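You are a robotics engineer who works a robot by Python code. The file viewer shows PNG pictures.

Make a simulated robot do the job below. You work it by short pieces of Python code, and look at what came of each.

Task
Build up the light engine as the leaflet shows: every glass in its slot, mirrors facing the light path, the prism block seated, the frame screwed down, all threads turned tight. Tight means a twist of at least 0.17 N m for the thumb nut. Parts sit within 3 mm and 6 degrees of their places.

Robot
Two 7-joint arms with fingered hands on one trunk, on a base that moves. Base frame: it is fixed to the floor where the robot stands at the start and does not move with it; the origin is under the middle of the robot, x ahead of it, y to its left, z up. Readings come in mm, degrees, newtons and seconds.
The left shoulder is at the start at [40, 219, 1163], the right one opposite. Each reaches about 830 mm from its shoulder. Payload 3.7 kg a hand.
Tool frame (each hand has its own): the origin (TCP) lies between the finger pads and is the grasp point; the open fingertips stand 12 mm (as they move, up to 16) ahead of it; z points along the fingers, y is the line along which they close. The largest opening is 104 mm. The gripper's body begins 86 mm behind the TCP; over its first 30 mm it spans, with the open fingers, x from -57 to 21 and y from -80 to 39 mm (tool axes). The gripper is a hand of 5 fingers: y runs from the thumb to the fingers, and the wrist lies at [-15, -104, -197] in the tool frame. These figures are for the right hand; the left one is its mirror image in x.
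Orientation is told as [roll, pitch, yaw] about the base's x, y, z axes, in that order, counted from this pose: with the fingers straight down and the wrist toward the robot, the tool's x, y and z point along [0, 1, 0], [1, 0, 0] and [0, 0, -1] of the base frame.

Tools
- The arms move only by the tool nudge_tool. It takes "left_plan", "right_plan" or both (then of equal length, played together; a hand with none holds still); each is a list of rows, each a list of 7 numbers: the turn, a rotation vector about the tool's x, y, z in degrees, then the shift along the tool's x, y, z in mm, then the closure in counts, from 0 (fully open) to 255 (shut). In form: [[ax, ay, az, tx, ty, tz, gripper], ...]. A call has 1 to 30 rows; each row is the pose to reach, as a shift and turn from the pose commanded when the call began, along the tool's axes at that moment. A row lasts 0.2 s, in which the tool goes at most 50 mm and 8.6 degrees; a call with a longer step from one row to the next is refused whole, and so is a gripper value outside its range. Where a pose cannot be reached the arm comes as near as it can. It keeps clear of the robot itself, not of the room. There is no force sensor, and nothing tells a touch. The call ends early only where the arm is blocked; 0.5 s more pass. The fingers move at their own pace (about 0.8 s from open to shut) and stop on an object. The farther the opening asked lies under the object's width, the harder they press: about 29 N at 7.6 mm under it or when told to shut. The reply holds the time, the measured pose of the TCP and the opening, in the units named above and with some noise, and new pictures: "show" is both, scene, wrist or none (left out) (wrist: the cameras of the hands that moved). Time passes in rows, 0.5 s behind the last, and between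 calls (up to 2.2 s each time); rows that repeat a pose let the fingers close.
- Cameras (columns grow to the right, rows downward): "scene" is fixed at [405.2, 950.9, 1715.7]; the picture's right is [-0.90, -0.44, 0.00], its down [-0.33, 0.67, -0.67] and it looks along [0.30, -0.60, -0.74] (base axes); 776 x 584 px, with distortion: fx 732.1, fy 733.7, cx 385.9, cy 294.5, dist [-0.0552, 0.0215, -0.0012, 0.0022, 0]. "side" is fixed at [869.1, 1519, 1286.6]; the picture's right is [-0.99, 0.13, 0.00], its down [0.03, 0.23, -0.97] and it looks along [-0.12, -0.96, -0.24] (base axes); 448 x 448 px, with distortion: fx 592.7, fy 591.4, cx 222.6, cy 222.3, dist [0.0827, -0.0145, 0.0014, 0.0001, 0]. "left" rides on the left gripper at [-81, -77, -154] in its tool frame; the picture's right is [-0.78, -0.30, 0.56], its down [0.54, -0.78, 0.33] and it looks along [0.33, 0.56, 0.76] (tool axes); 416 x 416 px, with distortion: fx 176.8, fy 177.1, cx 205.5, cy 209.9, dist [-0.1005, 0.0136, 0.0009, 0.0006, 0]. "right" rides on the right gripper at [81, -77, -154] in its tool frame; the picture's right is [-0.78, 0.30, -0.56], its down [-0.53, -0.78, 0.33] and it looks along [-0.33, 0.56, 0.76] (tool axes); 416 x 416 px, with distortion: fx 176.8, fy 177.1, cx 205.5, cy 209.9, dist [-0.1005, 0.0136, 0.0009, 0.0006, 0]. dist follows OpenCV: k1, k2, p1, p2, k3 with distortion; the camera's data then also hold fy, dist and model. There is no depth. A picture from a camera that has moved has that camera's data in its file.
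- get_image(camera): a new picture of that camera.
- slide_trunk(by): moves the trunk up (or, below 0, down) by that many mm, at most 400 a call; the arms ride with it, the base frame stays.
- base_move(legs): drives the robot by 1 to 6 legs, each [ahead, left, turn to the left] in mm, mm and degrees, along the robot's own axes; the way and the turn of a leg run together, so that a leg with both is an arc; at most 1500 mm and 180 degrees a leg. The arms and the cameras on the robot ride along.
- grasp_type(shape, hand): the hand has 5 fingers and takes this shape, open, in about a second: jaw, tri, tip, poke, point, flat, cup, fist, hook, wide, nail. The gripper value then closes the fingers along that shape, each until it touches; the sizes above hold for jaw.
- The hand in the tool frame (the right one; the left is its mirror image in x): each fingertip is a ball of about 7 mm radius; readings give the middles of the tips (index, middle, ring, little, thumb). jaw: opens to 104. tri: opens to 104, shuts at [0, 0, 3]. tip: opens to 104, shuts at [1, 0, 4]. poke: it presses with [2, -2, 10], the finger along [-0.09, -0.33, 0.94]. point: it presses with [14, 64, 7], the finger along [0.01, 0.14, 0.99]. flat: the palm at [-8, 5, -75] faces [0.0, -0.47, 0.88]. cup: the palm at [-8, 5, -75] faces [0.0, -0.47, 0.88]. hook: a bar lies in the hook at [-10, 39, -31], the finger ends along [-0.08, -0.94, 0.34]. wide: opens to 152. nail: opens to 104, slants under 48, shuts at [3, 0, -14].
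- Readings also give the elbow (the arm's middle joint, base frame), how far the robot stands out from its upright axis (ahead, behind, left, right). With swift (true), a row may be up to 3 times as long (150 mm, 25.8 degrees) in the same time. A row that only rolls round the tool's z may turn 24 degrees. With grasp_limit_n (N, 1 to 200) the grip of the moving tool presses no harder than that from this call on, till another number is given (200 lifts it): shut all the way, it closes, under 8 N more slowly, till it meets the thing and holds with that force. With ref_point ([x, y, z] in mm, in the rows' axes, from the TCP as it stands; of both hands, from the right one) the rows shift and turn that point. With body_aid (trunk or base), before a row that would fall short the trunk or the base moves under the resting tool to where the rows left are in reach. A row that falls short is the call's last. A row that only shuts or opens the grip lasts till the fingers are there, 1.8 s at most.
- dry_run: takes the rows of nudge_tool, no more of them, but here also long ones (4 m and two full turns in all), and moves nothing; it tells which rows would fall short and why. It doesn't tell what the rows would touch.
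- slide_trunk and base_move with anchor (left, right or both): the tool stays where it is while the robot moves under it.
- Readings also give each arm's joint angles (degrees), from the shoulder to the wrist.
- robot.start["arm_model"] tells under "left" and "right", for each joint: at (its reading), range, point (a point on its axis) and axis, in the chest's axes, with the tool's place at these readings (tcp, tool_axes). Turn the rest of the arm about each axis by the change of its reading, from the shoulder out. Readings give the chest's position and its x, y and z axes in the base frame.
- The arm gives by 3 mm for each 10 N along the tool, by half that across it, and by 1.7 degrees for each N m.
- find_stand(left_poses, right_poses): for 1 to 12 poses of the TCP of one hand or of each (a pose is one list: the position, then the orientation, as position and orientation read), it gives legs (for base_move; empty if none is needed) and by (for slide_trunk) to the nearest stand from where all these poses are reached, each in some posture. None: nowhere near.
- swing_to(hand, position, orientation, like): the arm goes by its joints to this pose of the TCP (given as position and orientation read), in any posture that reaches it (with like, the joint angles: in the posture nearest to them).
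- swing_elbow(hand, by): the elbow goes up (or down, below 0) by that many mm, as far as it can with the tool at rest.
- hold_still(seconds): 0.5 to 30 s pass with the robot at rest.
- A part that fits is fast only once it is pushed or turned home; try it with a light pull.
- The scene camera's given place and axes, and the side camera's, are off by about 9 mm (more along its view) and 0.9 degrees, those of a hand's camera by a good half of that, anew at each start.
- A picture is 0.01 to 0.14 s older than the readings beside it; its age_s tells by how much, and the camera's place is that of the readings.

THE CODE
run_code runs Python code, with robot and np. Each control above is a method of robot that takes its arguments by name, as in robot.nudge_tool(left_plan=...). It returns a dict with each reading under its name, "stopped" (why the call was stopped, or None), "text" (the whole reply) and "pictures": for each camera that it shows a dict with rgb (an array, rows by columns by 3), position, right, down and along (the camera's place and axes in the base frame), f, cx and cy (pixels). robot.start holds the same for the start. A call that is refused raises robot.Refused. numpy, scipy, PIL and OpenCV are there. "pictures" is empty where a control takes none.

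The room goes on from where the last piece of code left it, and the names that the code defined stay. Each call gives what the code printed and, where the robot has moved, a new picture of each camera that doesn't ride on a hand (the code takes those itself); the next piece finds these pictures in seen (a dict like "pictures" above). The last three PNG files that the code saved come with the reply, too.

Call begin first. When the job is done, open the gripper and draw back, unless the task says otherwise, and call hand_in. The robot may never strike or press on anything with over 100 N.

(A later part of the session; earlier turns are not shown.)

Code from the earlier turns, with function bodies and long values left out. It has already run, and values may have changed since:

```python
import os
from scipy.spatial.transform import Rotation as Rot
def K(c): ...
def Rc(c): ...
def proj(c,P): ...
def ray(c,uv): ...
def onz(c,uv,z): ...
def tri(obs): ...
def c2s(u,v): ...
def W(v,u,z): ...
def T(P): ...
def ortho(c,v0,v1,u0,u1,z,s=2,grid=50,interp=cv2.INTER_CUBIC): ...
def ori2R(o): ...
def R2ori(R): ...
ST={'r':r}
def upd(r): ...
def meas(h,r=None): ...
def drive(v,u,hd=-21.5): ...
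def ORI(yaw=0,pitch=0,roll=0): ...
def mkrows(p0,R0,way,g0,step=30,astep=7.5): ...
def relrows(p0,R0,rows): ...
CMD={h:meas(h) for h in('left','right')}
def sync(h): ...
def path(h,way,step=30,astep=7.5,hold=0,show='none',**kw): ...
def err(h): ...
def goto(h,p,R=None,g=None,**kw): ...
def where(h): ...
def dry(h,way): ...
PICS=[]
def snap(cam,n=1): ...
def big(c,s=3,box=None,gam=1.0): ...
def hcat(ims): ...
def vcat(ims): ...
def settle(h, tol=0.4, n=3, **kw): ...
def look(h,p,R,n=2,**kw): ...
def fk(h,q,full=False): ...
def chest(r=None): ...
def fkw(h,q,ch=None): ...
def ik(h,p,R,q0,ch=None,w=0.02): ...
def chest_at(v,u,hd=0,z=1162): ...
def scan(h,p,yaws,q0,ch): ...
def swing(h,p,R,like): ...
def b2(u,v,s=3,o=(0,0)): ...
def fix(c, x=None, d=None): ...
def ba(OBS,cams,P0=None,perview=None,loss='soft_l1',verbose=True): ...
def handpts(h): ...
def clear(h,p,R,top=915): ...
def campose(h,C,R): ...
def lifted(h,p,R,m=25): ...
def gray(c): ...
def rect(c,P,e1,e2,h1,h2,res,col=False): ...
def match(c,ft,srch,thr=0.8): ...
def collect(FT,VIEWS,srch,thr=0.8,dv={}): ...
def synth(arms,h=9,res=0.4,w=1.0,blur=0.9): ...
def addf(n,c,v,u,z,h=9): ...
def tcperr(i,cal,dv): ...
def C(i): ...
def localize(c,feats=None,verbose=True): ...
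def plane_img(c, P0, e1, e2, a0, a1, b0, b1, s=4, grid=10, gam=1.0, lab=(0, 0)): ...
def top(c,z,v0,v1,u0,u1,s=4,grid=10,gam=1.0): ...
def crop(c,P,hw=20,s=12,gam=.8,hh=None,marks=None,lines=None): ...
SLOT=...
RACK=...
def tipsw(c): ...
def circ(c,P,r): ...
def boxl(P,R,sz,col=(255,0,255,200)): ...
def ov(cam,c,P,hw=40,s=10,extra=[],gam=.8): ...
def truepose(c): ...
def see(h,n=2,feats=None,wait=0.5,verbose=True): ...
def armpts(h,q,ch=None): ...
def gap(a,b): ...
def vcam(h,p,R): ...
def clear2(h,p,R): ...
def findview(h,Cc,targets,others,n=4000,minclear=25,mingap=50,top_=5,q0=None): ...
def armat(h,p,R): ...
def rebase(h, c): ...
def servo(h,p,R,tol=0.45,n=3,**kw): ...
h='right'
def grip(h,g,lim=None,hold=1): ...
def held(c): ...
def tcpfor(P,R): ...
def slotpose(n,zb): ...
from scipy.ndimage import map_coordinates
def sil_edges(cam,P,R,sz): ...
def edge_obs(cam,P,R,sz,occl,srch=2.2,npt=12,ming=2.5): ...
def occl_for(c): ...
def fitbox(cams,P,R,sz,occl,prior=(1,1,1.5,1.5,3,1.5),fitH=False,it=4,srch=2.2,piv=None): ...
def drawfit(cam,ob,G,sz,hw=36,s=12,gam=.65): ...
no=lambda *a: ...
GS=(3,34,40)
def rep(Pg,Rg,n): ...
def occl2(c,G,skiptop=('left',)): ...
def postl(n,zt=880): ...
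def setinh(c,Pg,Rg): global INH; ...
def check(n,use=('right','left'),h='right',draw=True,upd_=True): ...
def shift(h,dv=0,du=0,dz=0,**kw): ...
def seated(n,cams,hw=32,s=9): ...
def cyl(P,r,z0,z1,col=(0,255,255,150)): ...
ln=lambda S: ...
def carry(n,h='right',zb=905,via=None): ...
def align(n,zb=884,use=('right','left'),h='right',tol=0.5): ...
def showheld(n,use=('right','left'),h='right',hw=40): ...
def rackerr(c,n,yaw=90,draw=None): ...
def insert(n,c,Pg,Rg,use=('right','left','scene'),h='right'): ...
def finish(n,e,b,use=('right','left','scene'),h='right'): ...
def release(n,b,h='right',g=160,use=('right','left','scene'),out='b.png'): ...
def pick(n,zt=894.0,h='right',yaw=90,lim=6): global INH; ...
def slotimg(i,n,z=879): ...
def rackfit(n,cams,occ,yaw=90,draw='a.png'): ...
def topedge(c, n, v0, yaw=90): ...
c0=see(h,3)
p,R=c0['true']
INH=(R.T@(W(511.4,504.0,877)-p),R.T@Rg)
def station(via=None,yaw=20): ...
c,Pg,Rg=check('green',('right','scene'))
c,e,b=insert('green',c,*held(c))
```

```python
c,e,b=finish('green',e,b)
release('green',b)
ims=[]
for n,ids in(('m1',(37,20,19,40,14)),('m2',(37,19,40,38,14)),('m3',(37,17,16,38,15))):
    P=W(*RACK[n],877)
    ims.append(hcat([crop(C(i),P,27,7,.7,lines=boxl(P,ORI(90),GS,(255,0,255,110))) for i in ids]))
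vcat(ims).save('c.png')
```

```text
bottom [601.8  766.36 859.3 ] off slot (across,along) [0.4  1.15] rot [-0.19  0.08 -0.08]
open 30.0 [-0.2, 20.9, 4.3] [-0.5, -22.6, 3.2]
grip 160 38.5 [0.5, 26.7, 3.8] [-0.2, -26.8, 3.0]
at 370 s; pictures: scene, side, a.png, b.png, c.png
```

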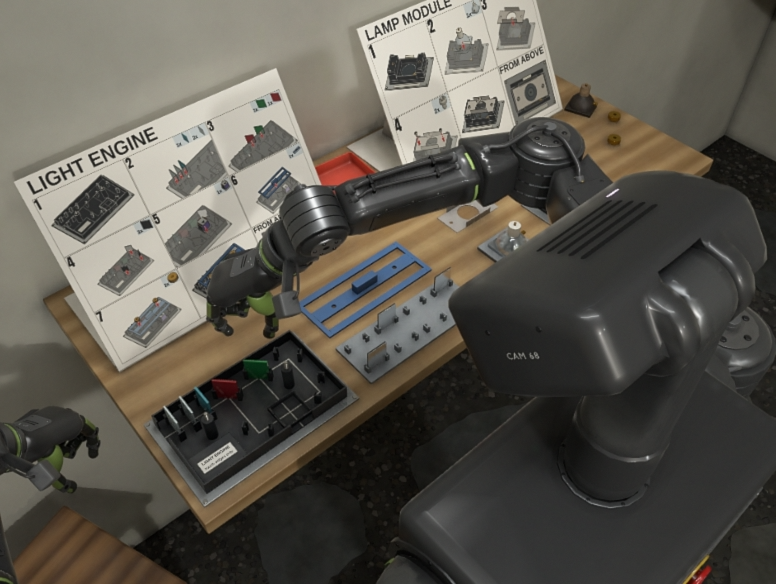

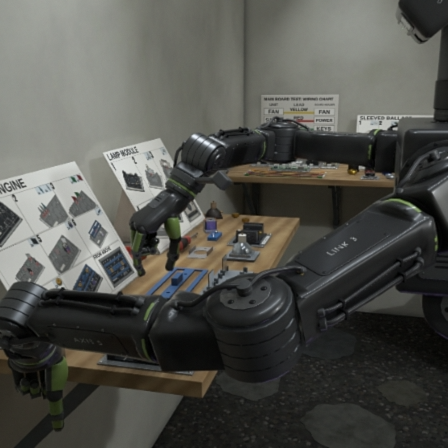

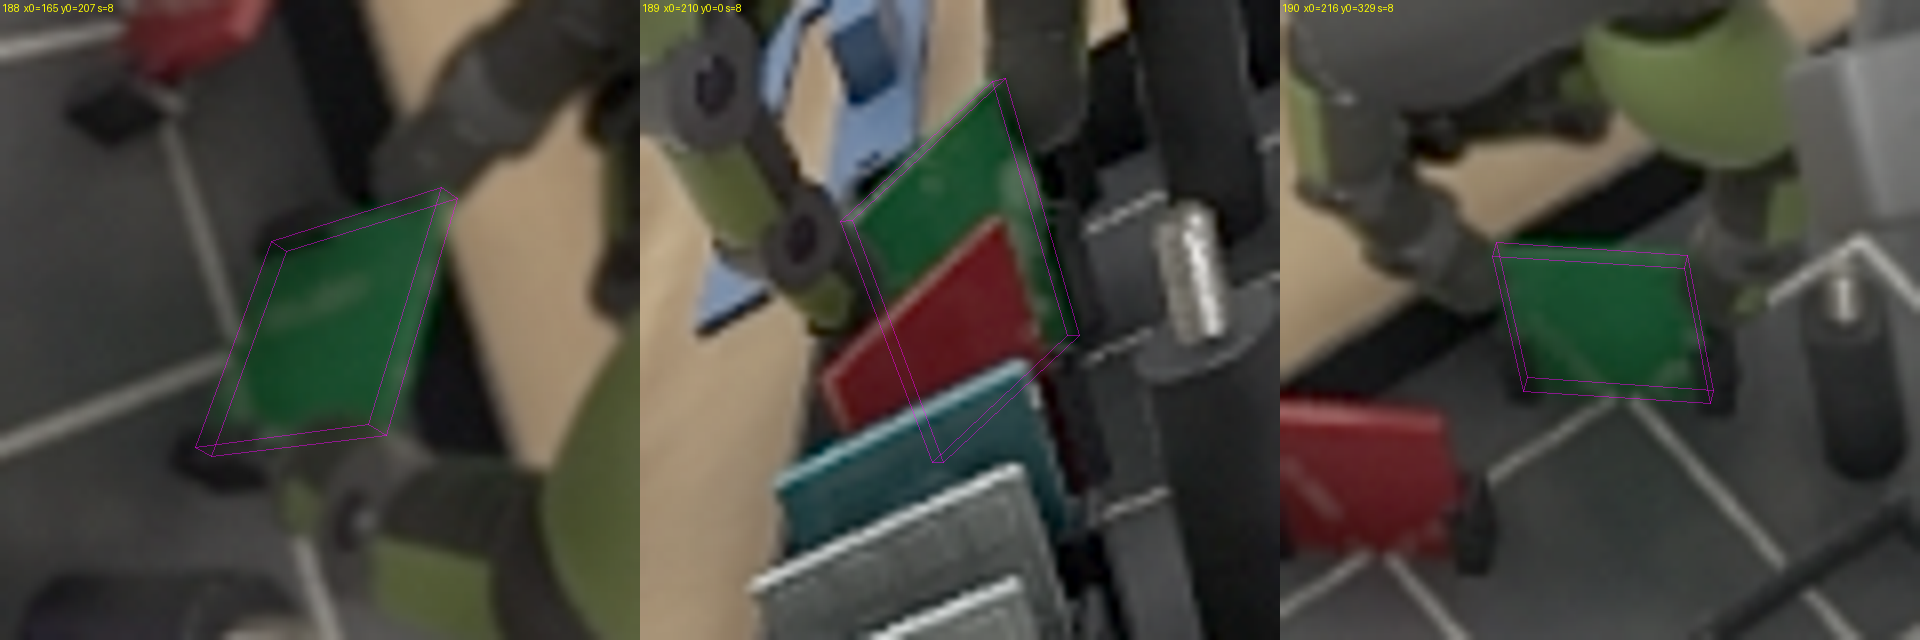

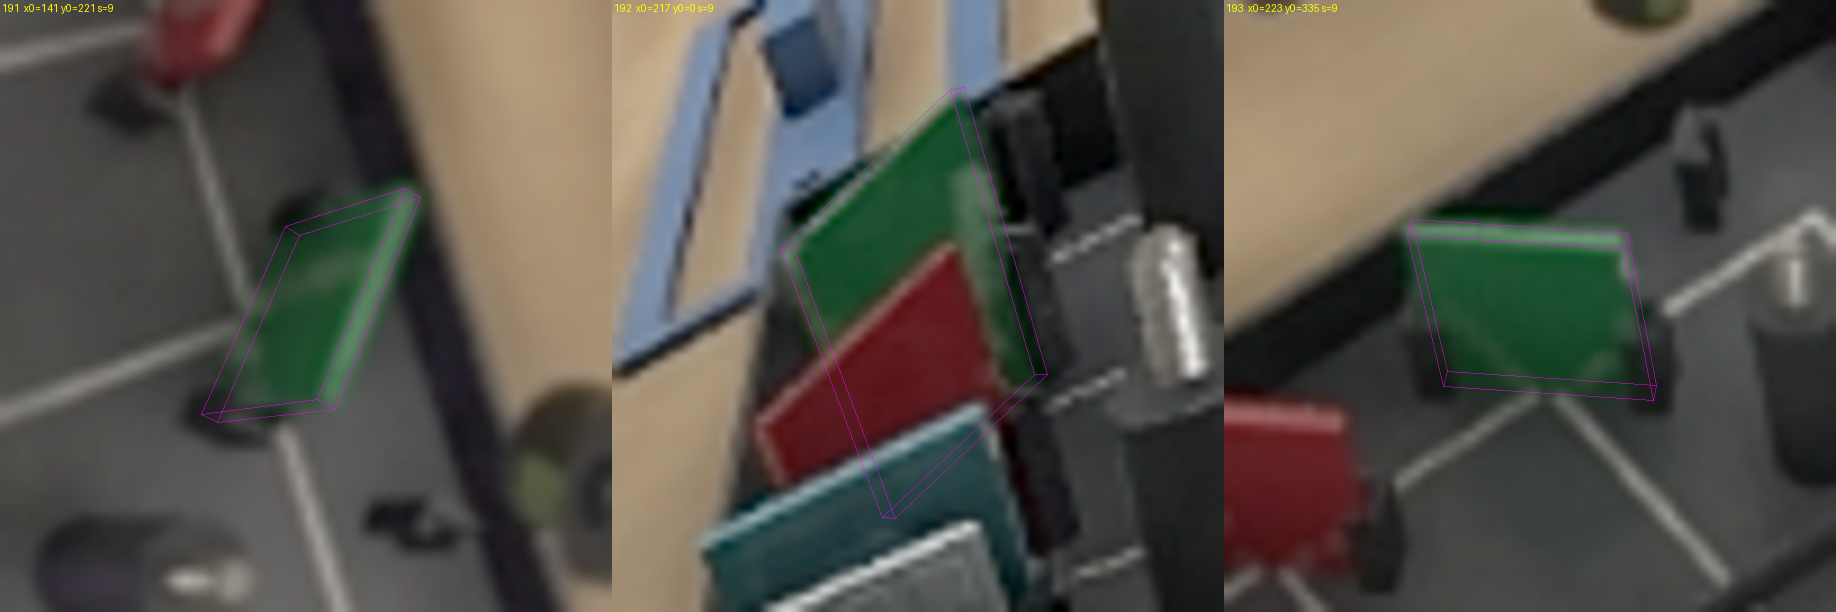

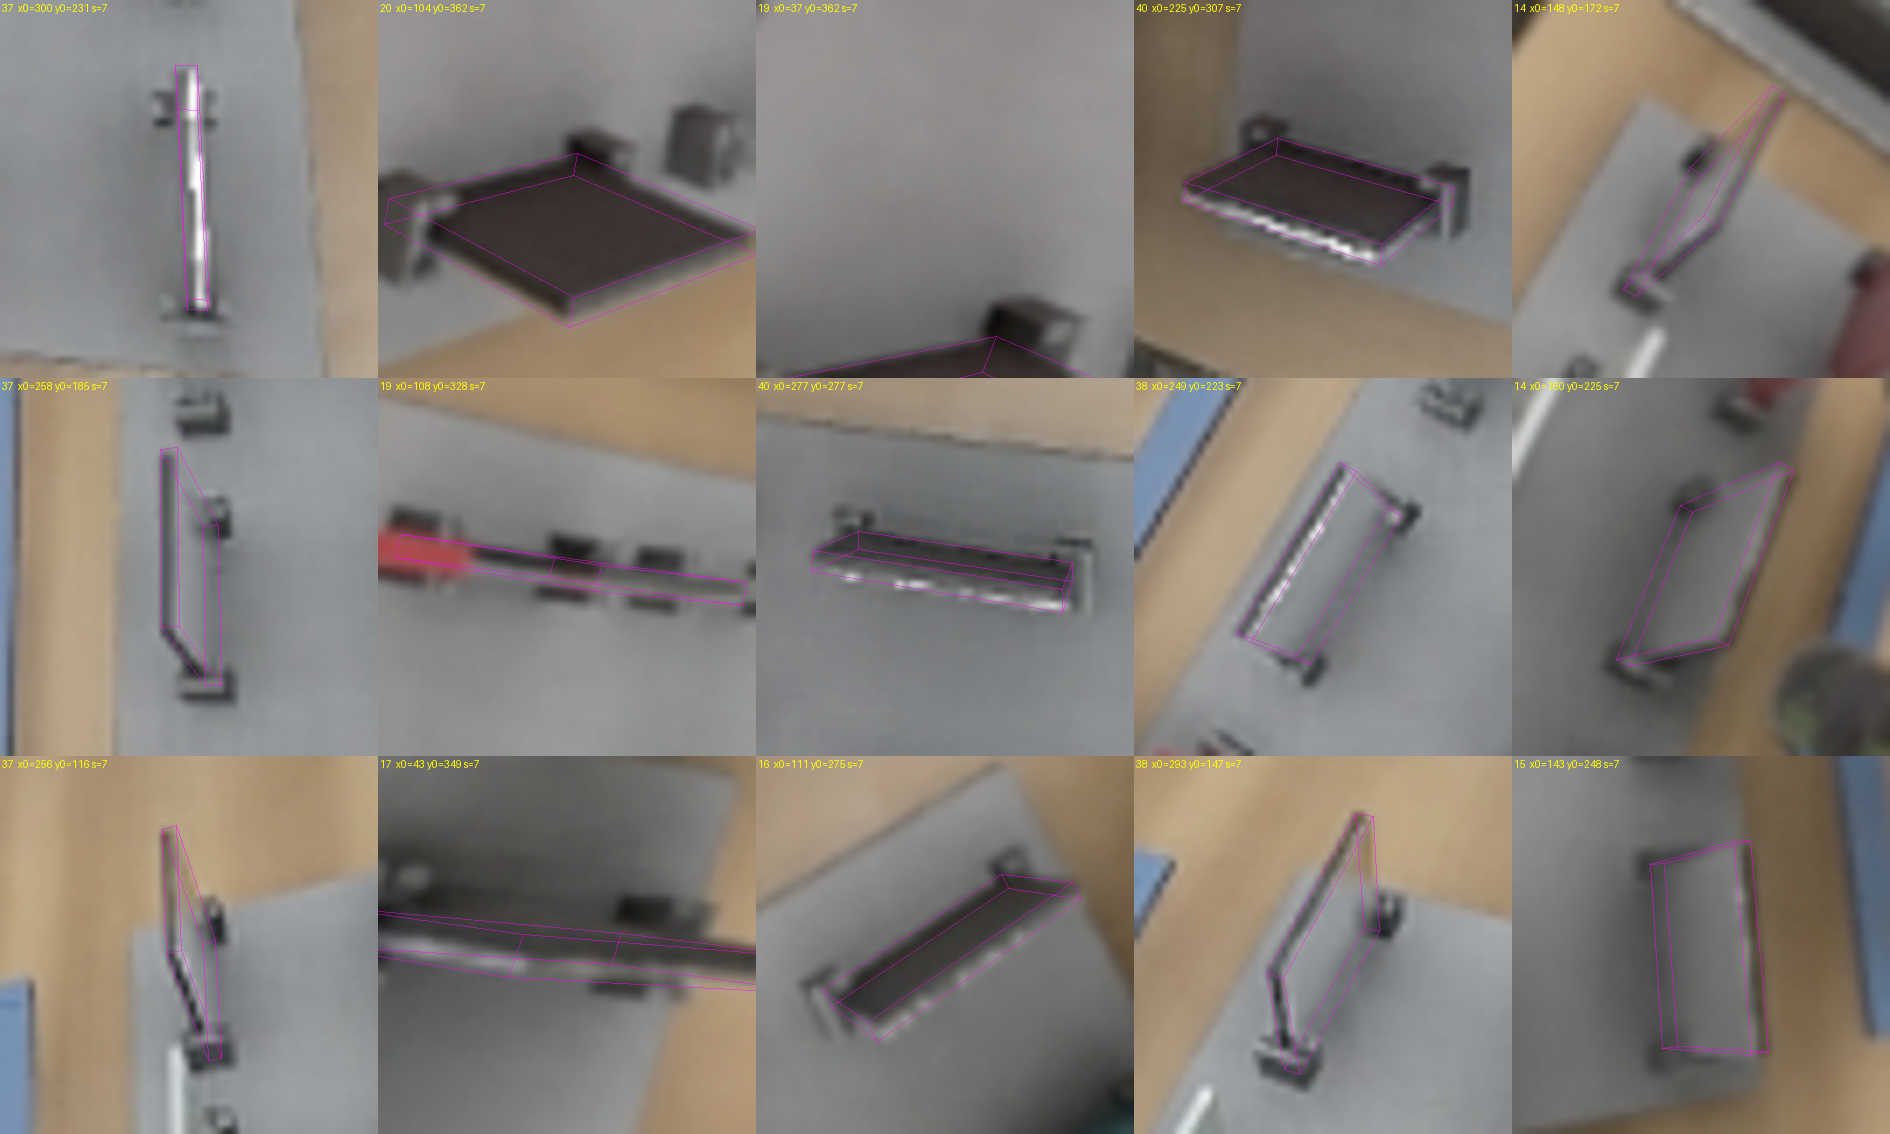

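```python
def pick2(n,zt=894.0,h='right',yaw=90,lim=6,xo=0.35):
    global INH
    v,u=RACK[n]; s=1 if h=='right' else -1; tg=np.array([v+xo,u+s*.6,zt])
    path(h,[(np.r_[CMD[h][0][:2],max(CMD[h][0][2],965)],CMD[h][1],135),(W(v,u+s*.8,965),ORI(yaw),135)],step=30)
    grip(h,156,None,3)
    goto(h,W(v,u+s*.8,918),ORI(yaw),step=12)
    c=see(h,2,verbose=False); rebase(h,c); goto(h,W(v,u+s*.8,910),ORI(yaw),step=5)
    c=see(h,2); rebase(h,c)
    goto(h,W(*tg),ORI(yaw),step=5)
    for i in range(4):
        c=see(h,3); vt,o,G=topedge(c,n,v+0.3,yaw); e=T(c['true'][0])-[vt+xo,tg[1],zt]; print('top',round(vt,2),'e',e,c['tips'][0],c['tips'][4])
        if abs(e[0])<0.35 and np.abs(e).max()<0.9: break
        if i<3: shift(h,*(-0.8*e))
    drawfit(c,o,G,GS,40,11).save('c.png')
    assert abs(e[0])<0.6 and np.abs(e).max()<1.3 and len(o)>=6
    r=grip(h,255,lim,3); c0=see(h,3)
    p,R=c0['true']; INH=(R.T@(W(vt,u-s*.5,877)-p),R.T@ORI(yaw)); print('INH',INH[0])
    shift(h,0,0,6,step=2); upd(robot.hold_still(seconds=1.0)); c=see(h,3); print(c['tips'][0],c['tips'][4])
    hcat([ov(x,x,held(x)[0],40,11,boxl(*held(x),GS,(255,0,255,120))) for x in(c0,c)]).save('a.png')
    return c
c=pick2('m2')
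```

```text
grip 156 41.1 [0.5, 27.1, 3.6] [-0.9, -27.6, 2.9]
pic 195 right true [555.87 562.73 909.75] minus cmd [ 0.27 -0.07 -0.25] [-0.33 -0.08  0.12] open 41.1
pic 196 right true [555.58 562.53 893.39] minus cmd [-0.37 -0.07 -0.61] [-0.02  0.29 -0.37] open 41.1
fit [ 2.2  -0.    0.    0.01 -0.   -0.08 -0.  ] sd [0.17 0.1  0.1  0.1  0.1  0.31 0.  ] n [11] res 0.10400000000000001
top 553.7 e [ 1.53 -0.07 -0.61] [0.5, 27.1, 3.6] [-0.9, -27.6, 2.9]
pic 197 right true [554.58 561.92 893.53] minus cmd [-0.15 -0.74 -0.96] [-0.03  0.32 -0.39] open 41.1
fit [ 2.15 -0.    0.    0.01 -0.   -0.09  0.  ] sd [0.17 0.1  0.1  0.1  0.1  0.31 0.  ] n [11] res 0.10800000000000001
top 553.75 e [ 0.48 -0.68 -0.47] [0.5, 27.1, 3.6] [-0.9, -27.6, 2.9]
pic 198 right true [554.44 562.88 894.36] minus cmd [ 0.09 -0.32 -0.5 ] [-0.02  0.29 -0.38] open 41.1
fit [ 2.2  -0.    0.    0.01 -0.   -0.08 -0.  ] sd [0.16 0.1  0.1  0.1  0.1  0.3  0.  ] n [12] res 0.10800000000000001
top 553.7 e [0.38 0.28 0.36] [0.5, 27.1, 3.6] [-0.9, -27.6, 2.9]
pic 199 right true [554.07 562.96 894.31] minus cmd [ 0.03 -0.01 -0.26] [-0.02  0.3  -0.38] open 41.1
fit [ 2.24 -0.    0.    0.   -0.   -0.06  0.  ] sd [0.16 0.1  0.1  0.1  0.1  0.29 0.  ] n [12] res 0.004
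top 553.66 e [0.06 0.36 0.31] [0.5, 27.1, 3.6] [-0.9, -27.6, 2.9]
grip 255 28.0 [1.9, 17.3, 3.0] [1.2, -17.6, 2.3]
pic 200 right true [553.79 563.06 894.44] minus cmd [-0.25  0.08 -0.14] [-0.03  0.29 -0.36] open 27.9
INH [ 0.04 -1.55 17.44]
pic 201 right true [554.39 562.44 900.82] minus cmd [ 0.35 -0.54  0.25] [ 0.01  0.34 -0.34] open 27.7
[1.9, 17.3, 3.0] [1.2, -17.6, 2.3]
at 386 s; pictures: scene, side, c.png, a.png
```

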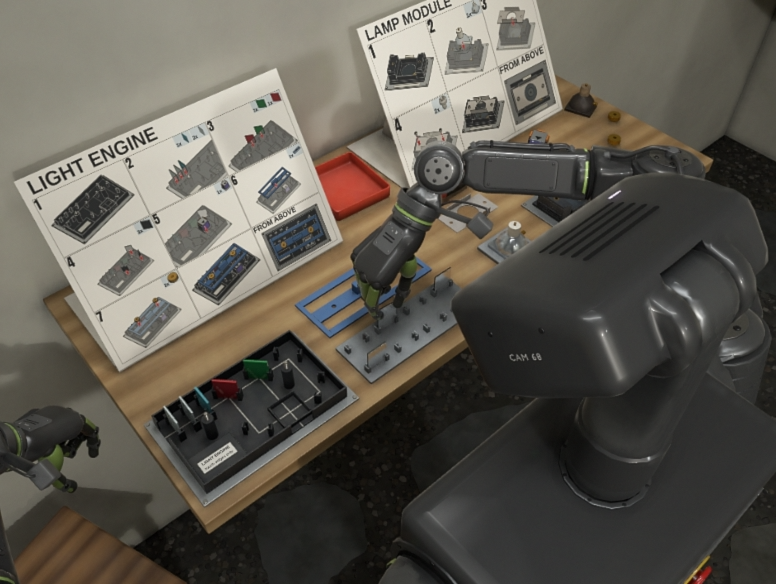

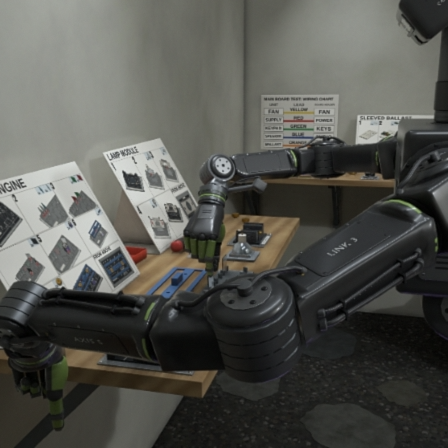

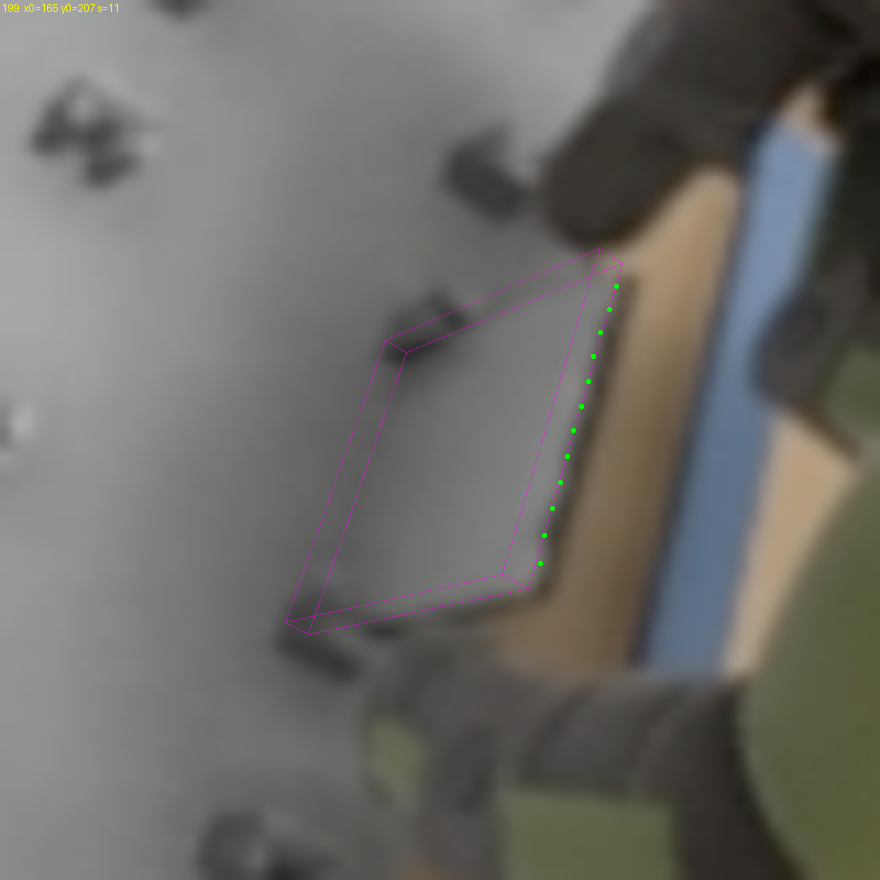

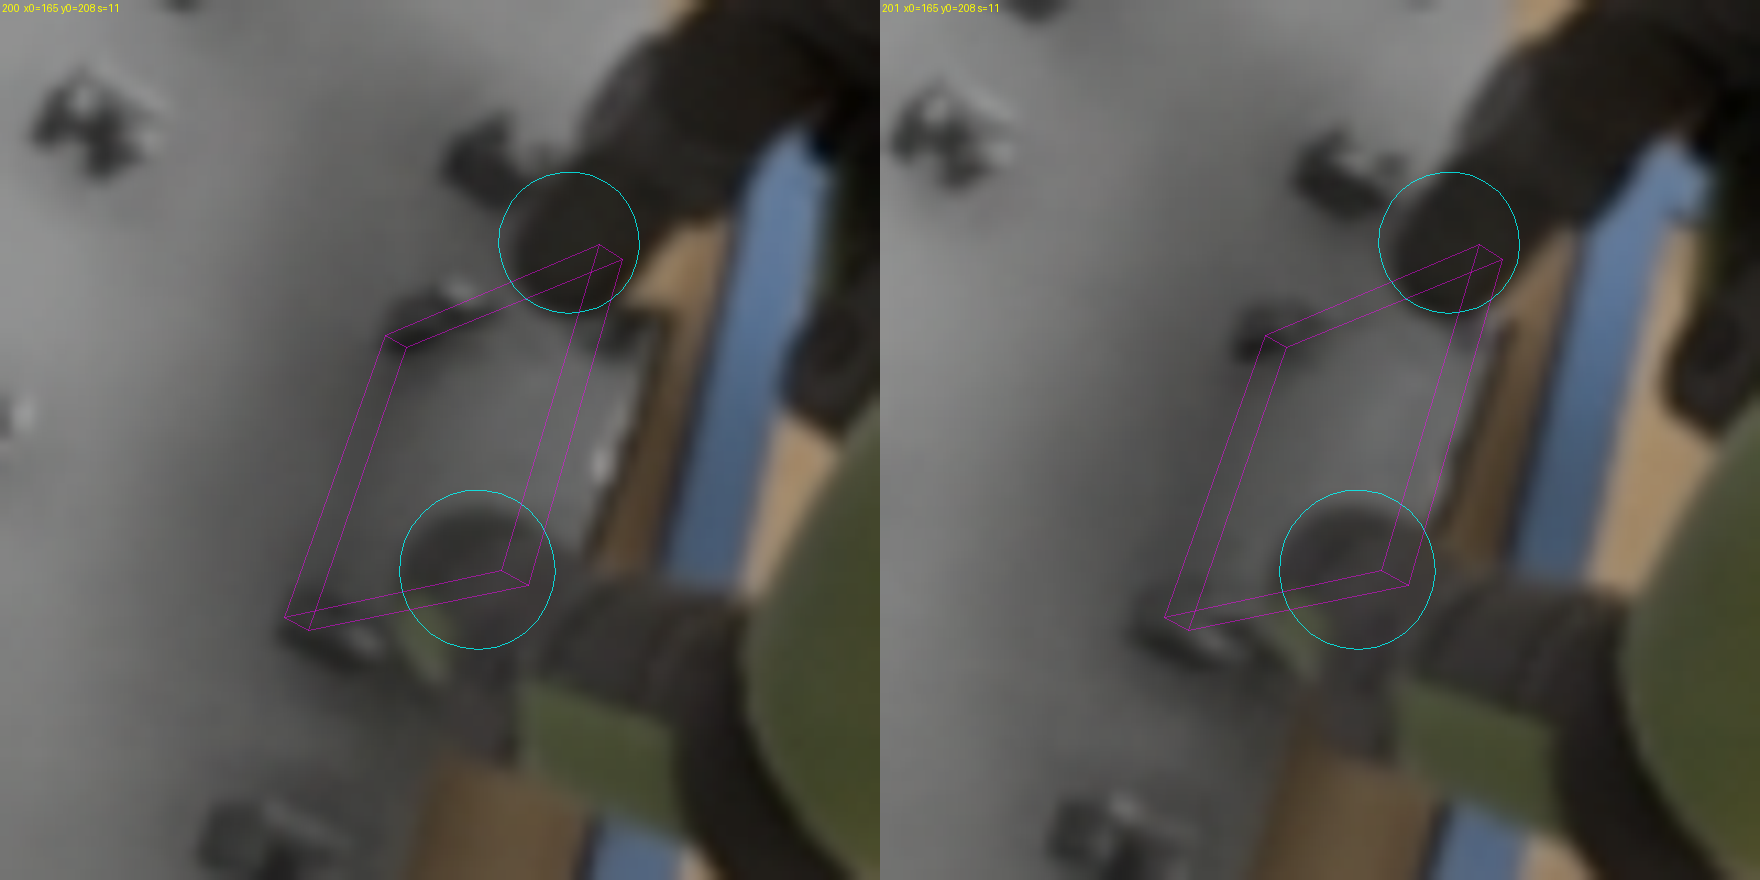

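```python
grip(h,135,None,2); grip(h,156,None,3)
def darkstrip(c,n,zt=897,yaw=90):
    v,u=RACK[n]; vs=np.arange(-6,7,.1); out=[]
    for uu in(np.arange(-10,-1,1.),np.arange(2,11,1.)):
        P=np.array([[W(v+a,u+b,zt) for a in vs] for b in uu]); p=proj(c,P.reshape(-1,3))
        g=map_coordinates(gray(PICS[c['id']]),[p[:,1],p[:,0]],order=3).reshape(len(uu),-1).mean(0)
        k=np.argmin(g); out.append(round(v+vs[k],2))
    return out
print('upright',[darkstrip(C(i),'m2') for i in(196,197,198,199,37,38,27)])
shift(h,0,0,8,step=4)
c=see(h,3); sc=fix(snap('scene',4)); print(darkstrip(c,'m2'),darkstrip(sc,'m2'))
P=W(*RACK['m2'],877)
hcat([crop(x,P,34,12,.7,lines=boxl(P,ORI(90),GS,(255,0,255,110))) for x in(c,sc)]).save('a.png')
```

```text
grip 135 49.3 [-0.5, 30.7, 4.5] [-0.5, -33.2, 3.4]
grip 156 40.4 [0.3, 27.6, 3.6] [0.4, -27.9, 2.9]
upright [[np.float64(556.7), np.float64(556.4)], [np.float64(556.6), np.float64(556.4)], [np.float64(556.6), np.float64(556.4)], [np.float64(556.6), np.float64(556.4)], [np.float64(556.2), np.float64(556.3)], [np.float64(556.3), np.float64(556.4)], [np.float64(556.3), np.float64(556.5)]]
pic 202 right true [554.49 562.37 908.4 ] minus cmd [ 0.45 -0.6  -0.17] [-0.04  0.34 -0.39] open 40.5
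[np.float64(556.6), np.float64(556.4)] [np.float64(556.5), np.float64(556.3)]
at 390 s; pictures: scene, side, a.png
```

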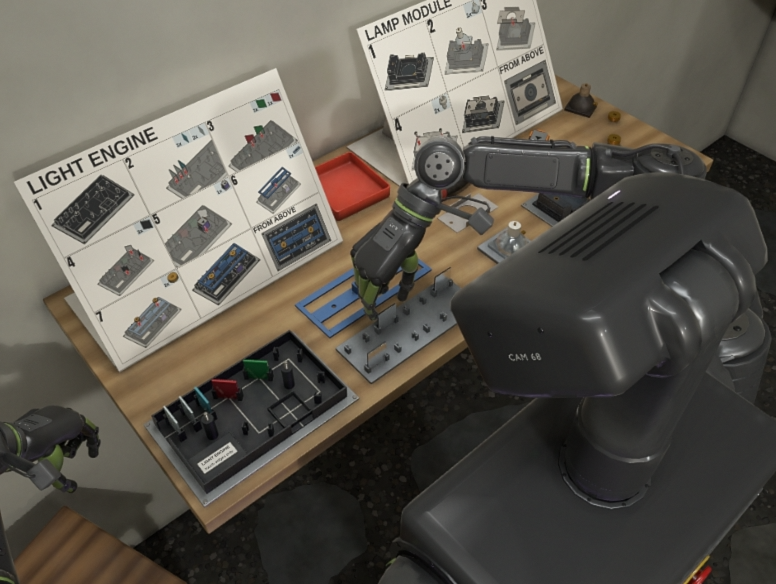

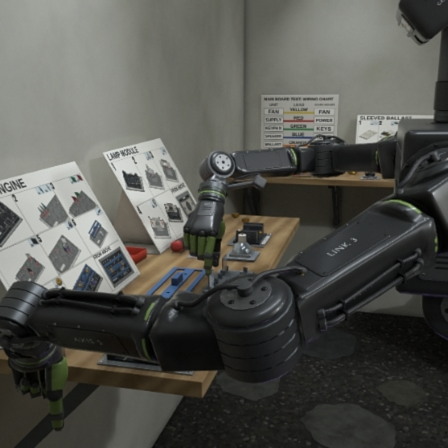

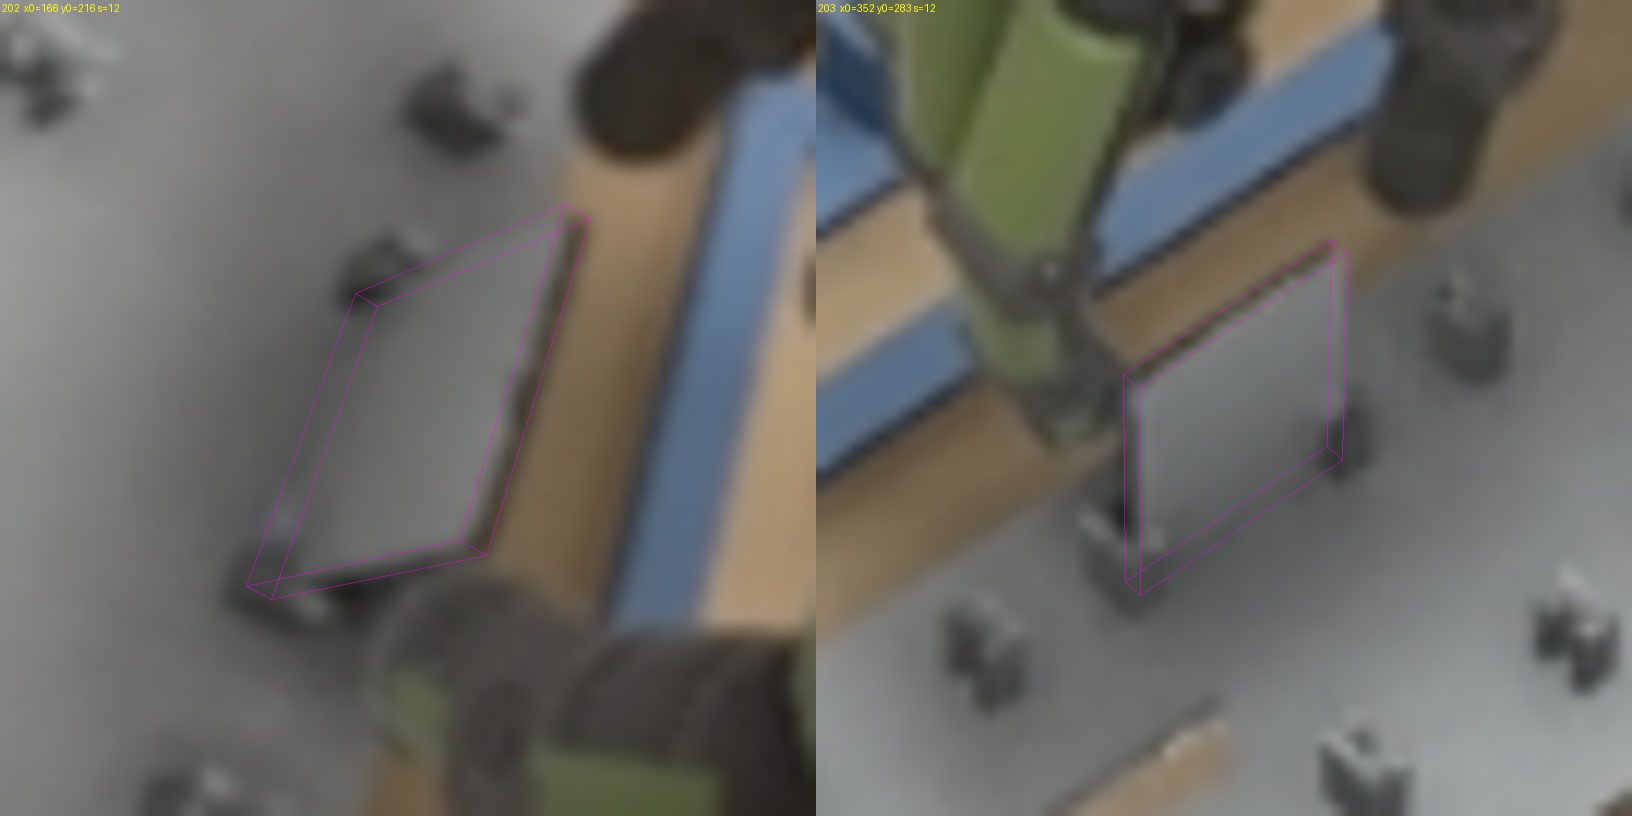

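```python
def pickm(n,zt=894.0,h='right',yaw=90,lim=6,xo=0.4,approach=True):
    global INH
    v,u=RACK[n]; s=1 if h=='right' else -1; tg=np.array([v+xo,u+s*.6,zt])
    if approach:
        path(h,[(np.r_[CMD[h][0][:2],max(CMD[h][0][2],965)],CMD[h][1],135),(W(v,u+s*.8,965),ORI(yaw),135)],step=30)
        grip(h,156,None,3)
        goto(h,W(v,u+s*.8,918),ORI(yaw),step=12)
    c=see(h,2,verbose=False); rebase(h,c); goto(h,W(v,u+s*.8,910),ORI(yaw),step=5)
    c=see(h,2); rebase(h,c)
    goto(h,W(*tg),ORI(yaw),step=5)
    for i in range(4):
        c=see(h,3); ds=darkstrip(c,n); vt=float(np.mean(ds))-0.75; e=T(c['true'][0])-[vt+xo,tg[1],zt]; print('top',np.array(ds),'e',e,c['tips'][0],c['tips'][4])
        assert abs(vt-v)<2.5 and abs(ds[0]-ds[1])<1
        if abs(e[0])<0.35 and np.abs(e).max()<0.9: break
        if i<3: shift(h,*(-0.8*e))
    ov(c,c,W(v,u,885),40,11,boxl(W(vt,u,877),ORI(yaw),GS,(255,0,255,120))).save('c.png')
    assert abs(e[0])<0.6 and np.abs(e).max()<1.3
    r=grip(h,255,lim,3); c0=see(h,3)
    p,R=c0['true']; INH=(R.T@(W(vt,u-s*.5,877)-p),R.T@ORI(yaw)); print('INH',INH[0])
    shift(h,0,0,6,step=2); upd(robot.hold_still(seconds=1.0)); c=see(h,3); print(c['tips'][0],c['tips'][4])
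    hcat([ov(x,x,held(x)[0],40,11,boxl(*held(x),GS,(255,0,255,120))) for x in(c0,c)]).save('a.png')
    return c
c=pickm('m2',approach=False)
```

```text
pic 205 right true [555.93 563.15 910.67] minus cmd [0.33 0.35 0.67] [ 0.   -0.33  0.12] open 40.5
pic 206 right true [556.12 563.37 893.69] minus cmd [ 0.12  0.77 -0.31] [ 0.02 -0.36  0.12] open 40.5
top [556.5 556.2] e [ 0.12  0.77 -0.31] [0.3, 27.6, 3.6] [0.4, -27.9, 2.9]
grip 255 31.8 [-0.2, 21.2, 4.2] [-0.6, -22.9, 2.9]
pic 207 right true [556.17 563.35 893.84] minus cmd [ 0.17  0.75 -0.16] [ 0.02 -0.35  0.12] open 30.1
INH [ 0.68 -1.85 16.84]
pic 208 right true [555.91 563.26 899.32] minus cmd [-0.09  0.66 -0.68] [ 0.03 -0.34  0.14] open 30.3
[0.2, 22.0, 4.2] [-0.6, -22.9, 2.9]
at 398 s; pictures: scene, side, c.png, a.png
```

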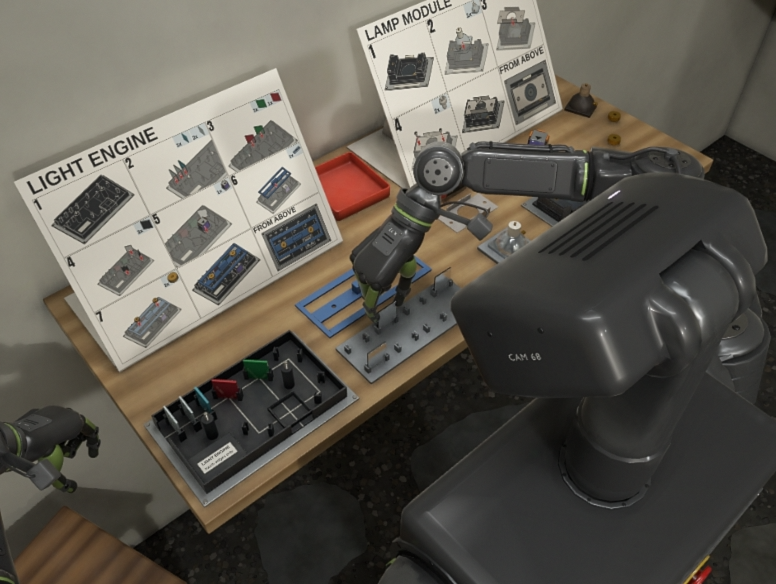

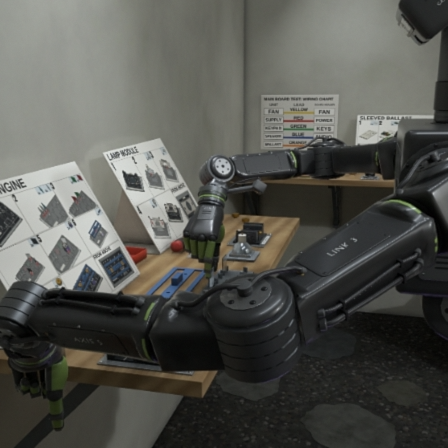

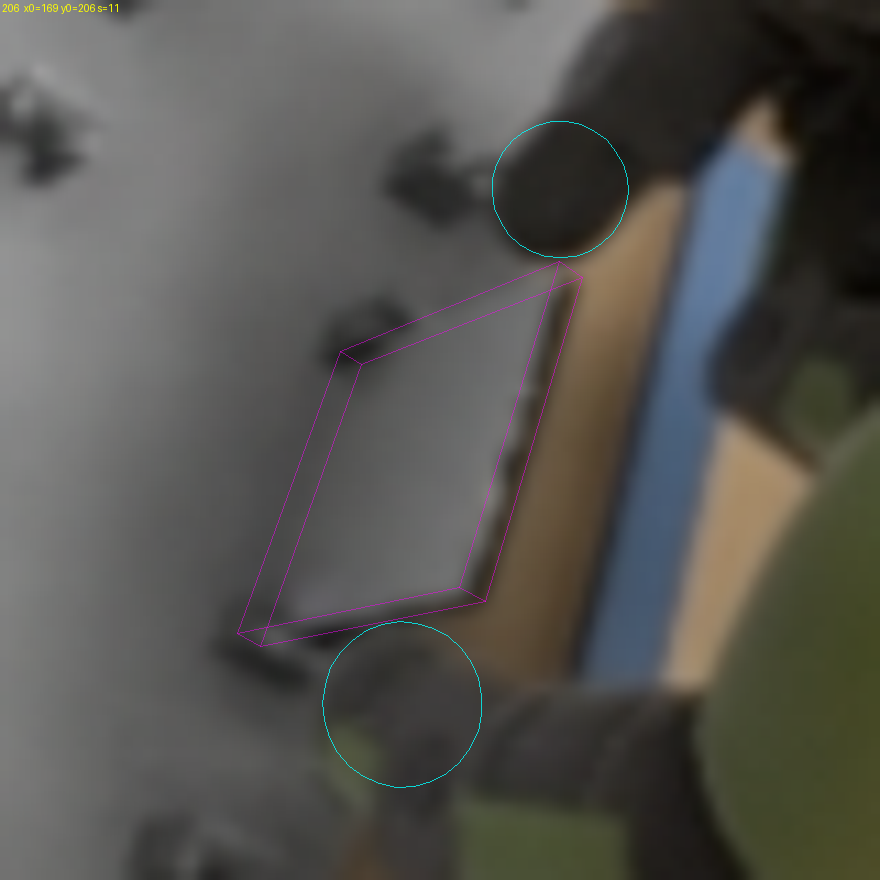

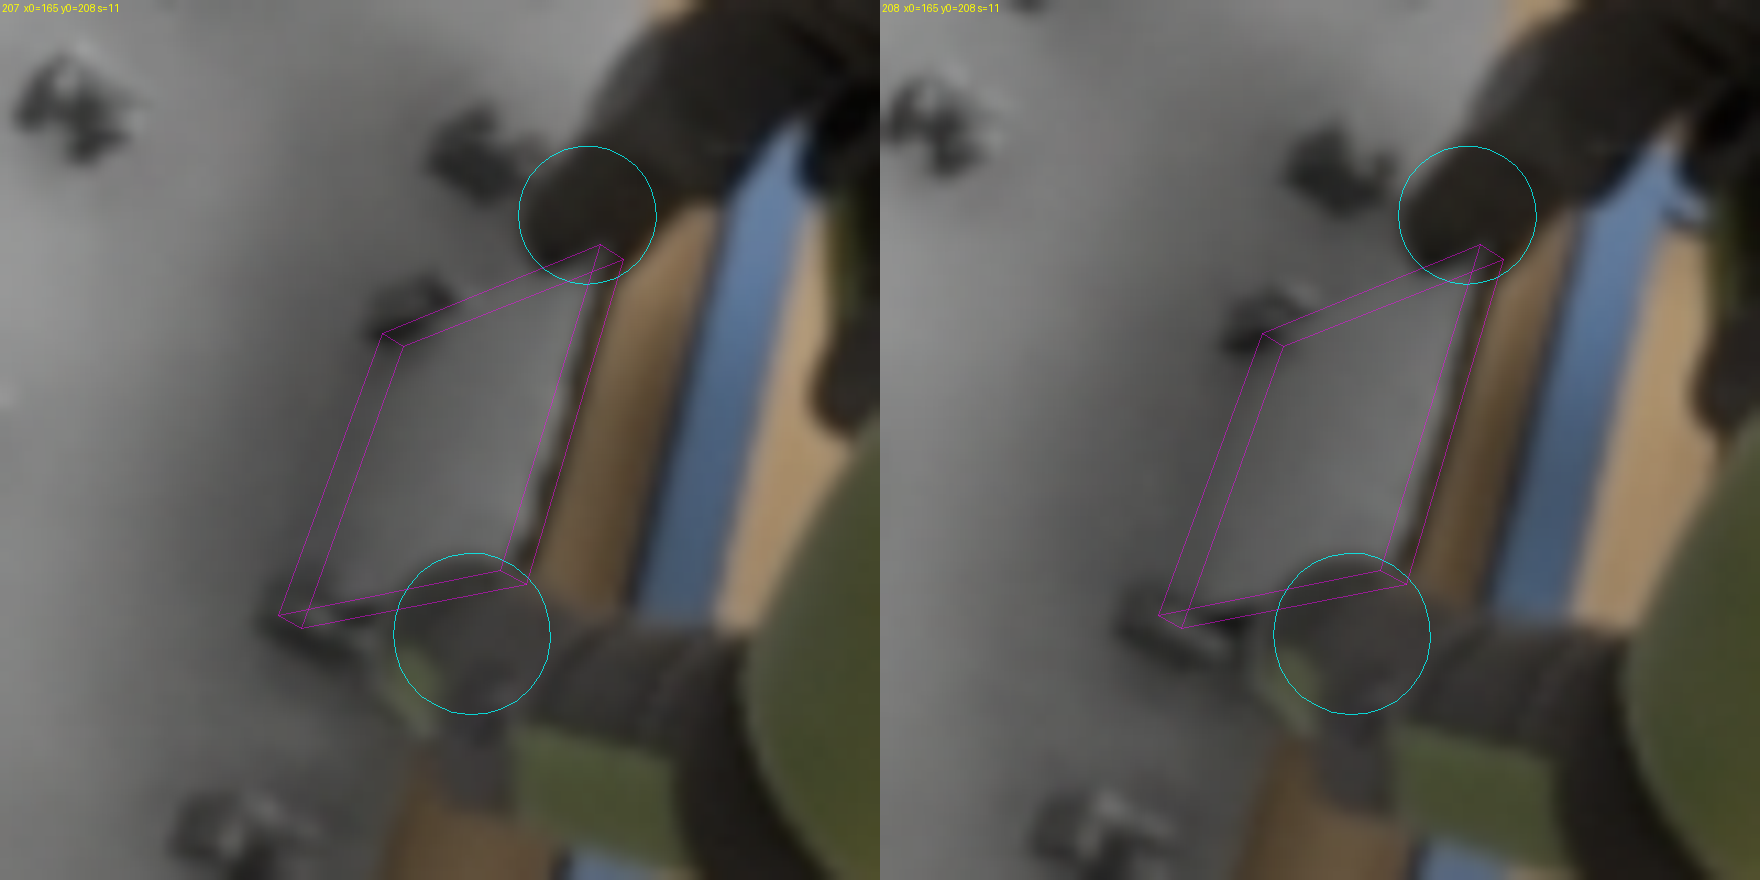

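```python
shift(h,0,0,14,step=3); shift(h,0,0,52,step=12)
c=see(h,2); assert ST['r']['right_opening']>26
c,Pg,Rg=station(); os.replace('a.png','b.png')
G=held(c)
hcat([crop(x,G[0],40,8,.7,lines=boxl(*G,GS,(255,0,255,110))) for x in(c,C(c['id']+1),fix(PICS[c['id']+2]))]).save('a.png')
```

```text
pic 209 right true [556.25 562.61 965.45] minus cmd [ 0.25  0.01 -0.55] [-0.02  0.32  0.13] open 30.3
expect bottom [604.87 907.91 909.77] off slot (across,along) [-0.04 -0.15] rot [0.23 0.15 0.03]
fit [-0.21  0.5  -0.15  0.94  0.03  1.73  0.  ] sd [0.15 0.2  0.15 0.48 0.3  0.63 0.  ] n [29, 26, 30] res 0.10800000000000001
seen   bottom [604.86 907.71 909.93] off slot (across,along) [-0.23 -0.23] rot [1.16 0.17 1.76]
tcp-cmd [ 0.04 -0.13 -0.24] open 30.3 [0.2, 22.0, 4.2] [-0.6, -22.9, 2.9]
at 406 s; pictures: scene, side, b.png, a.png
```

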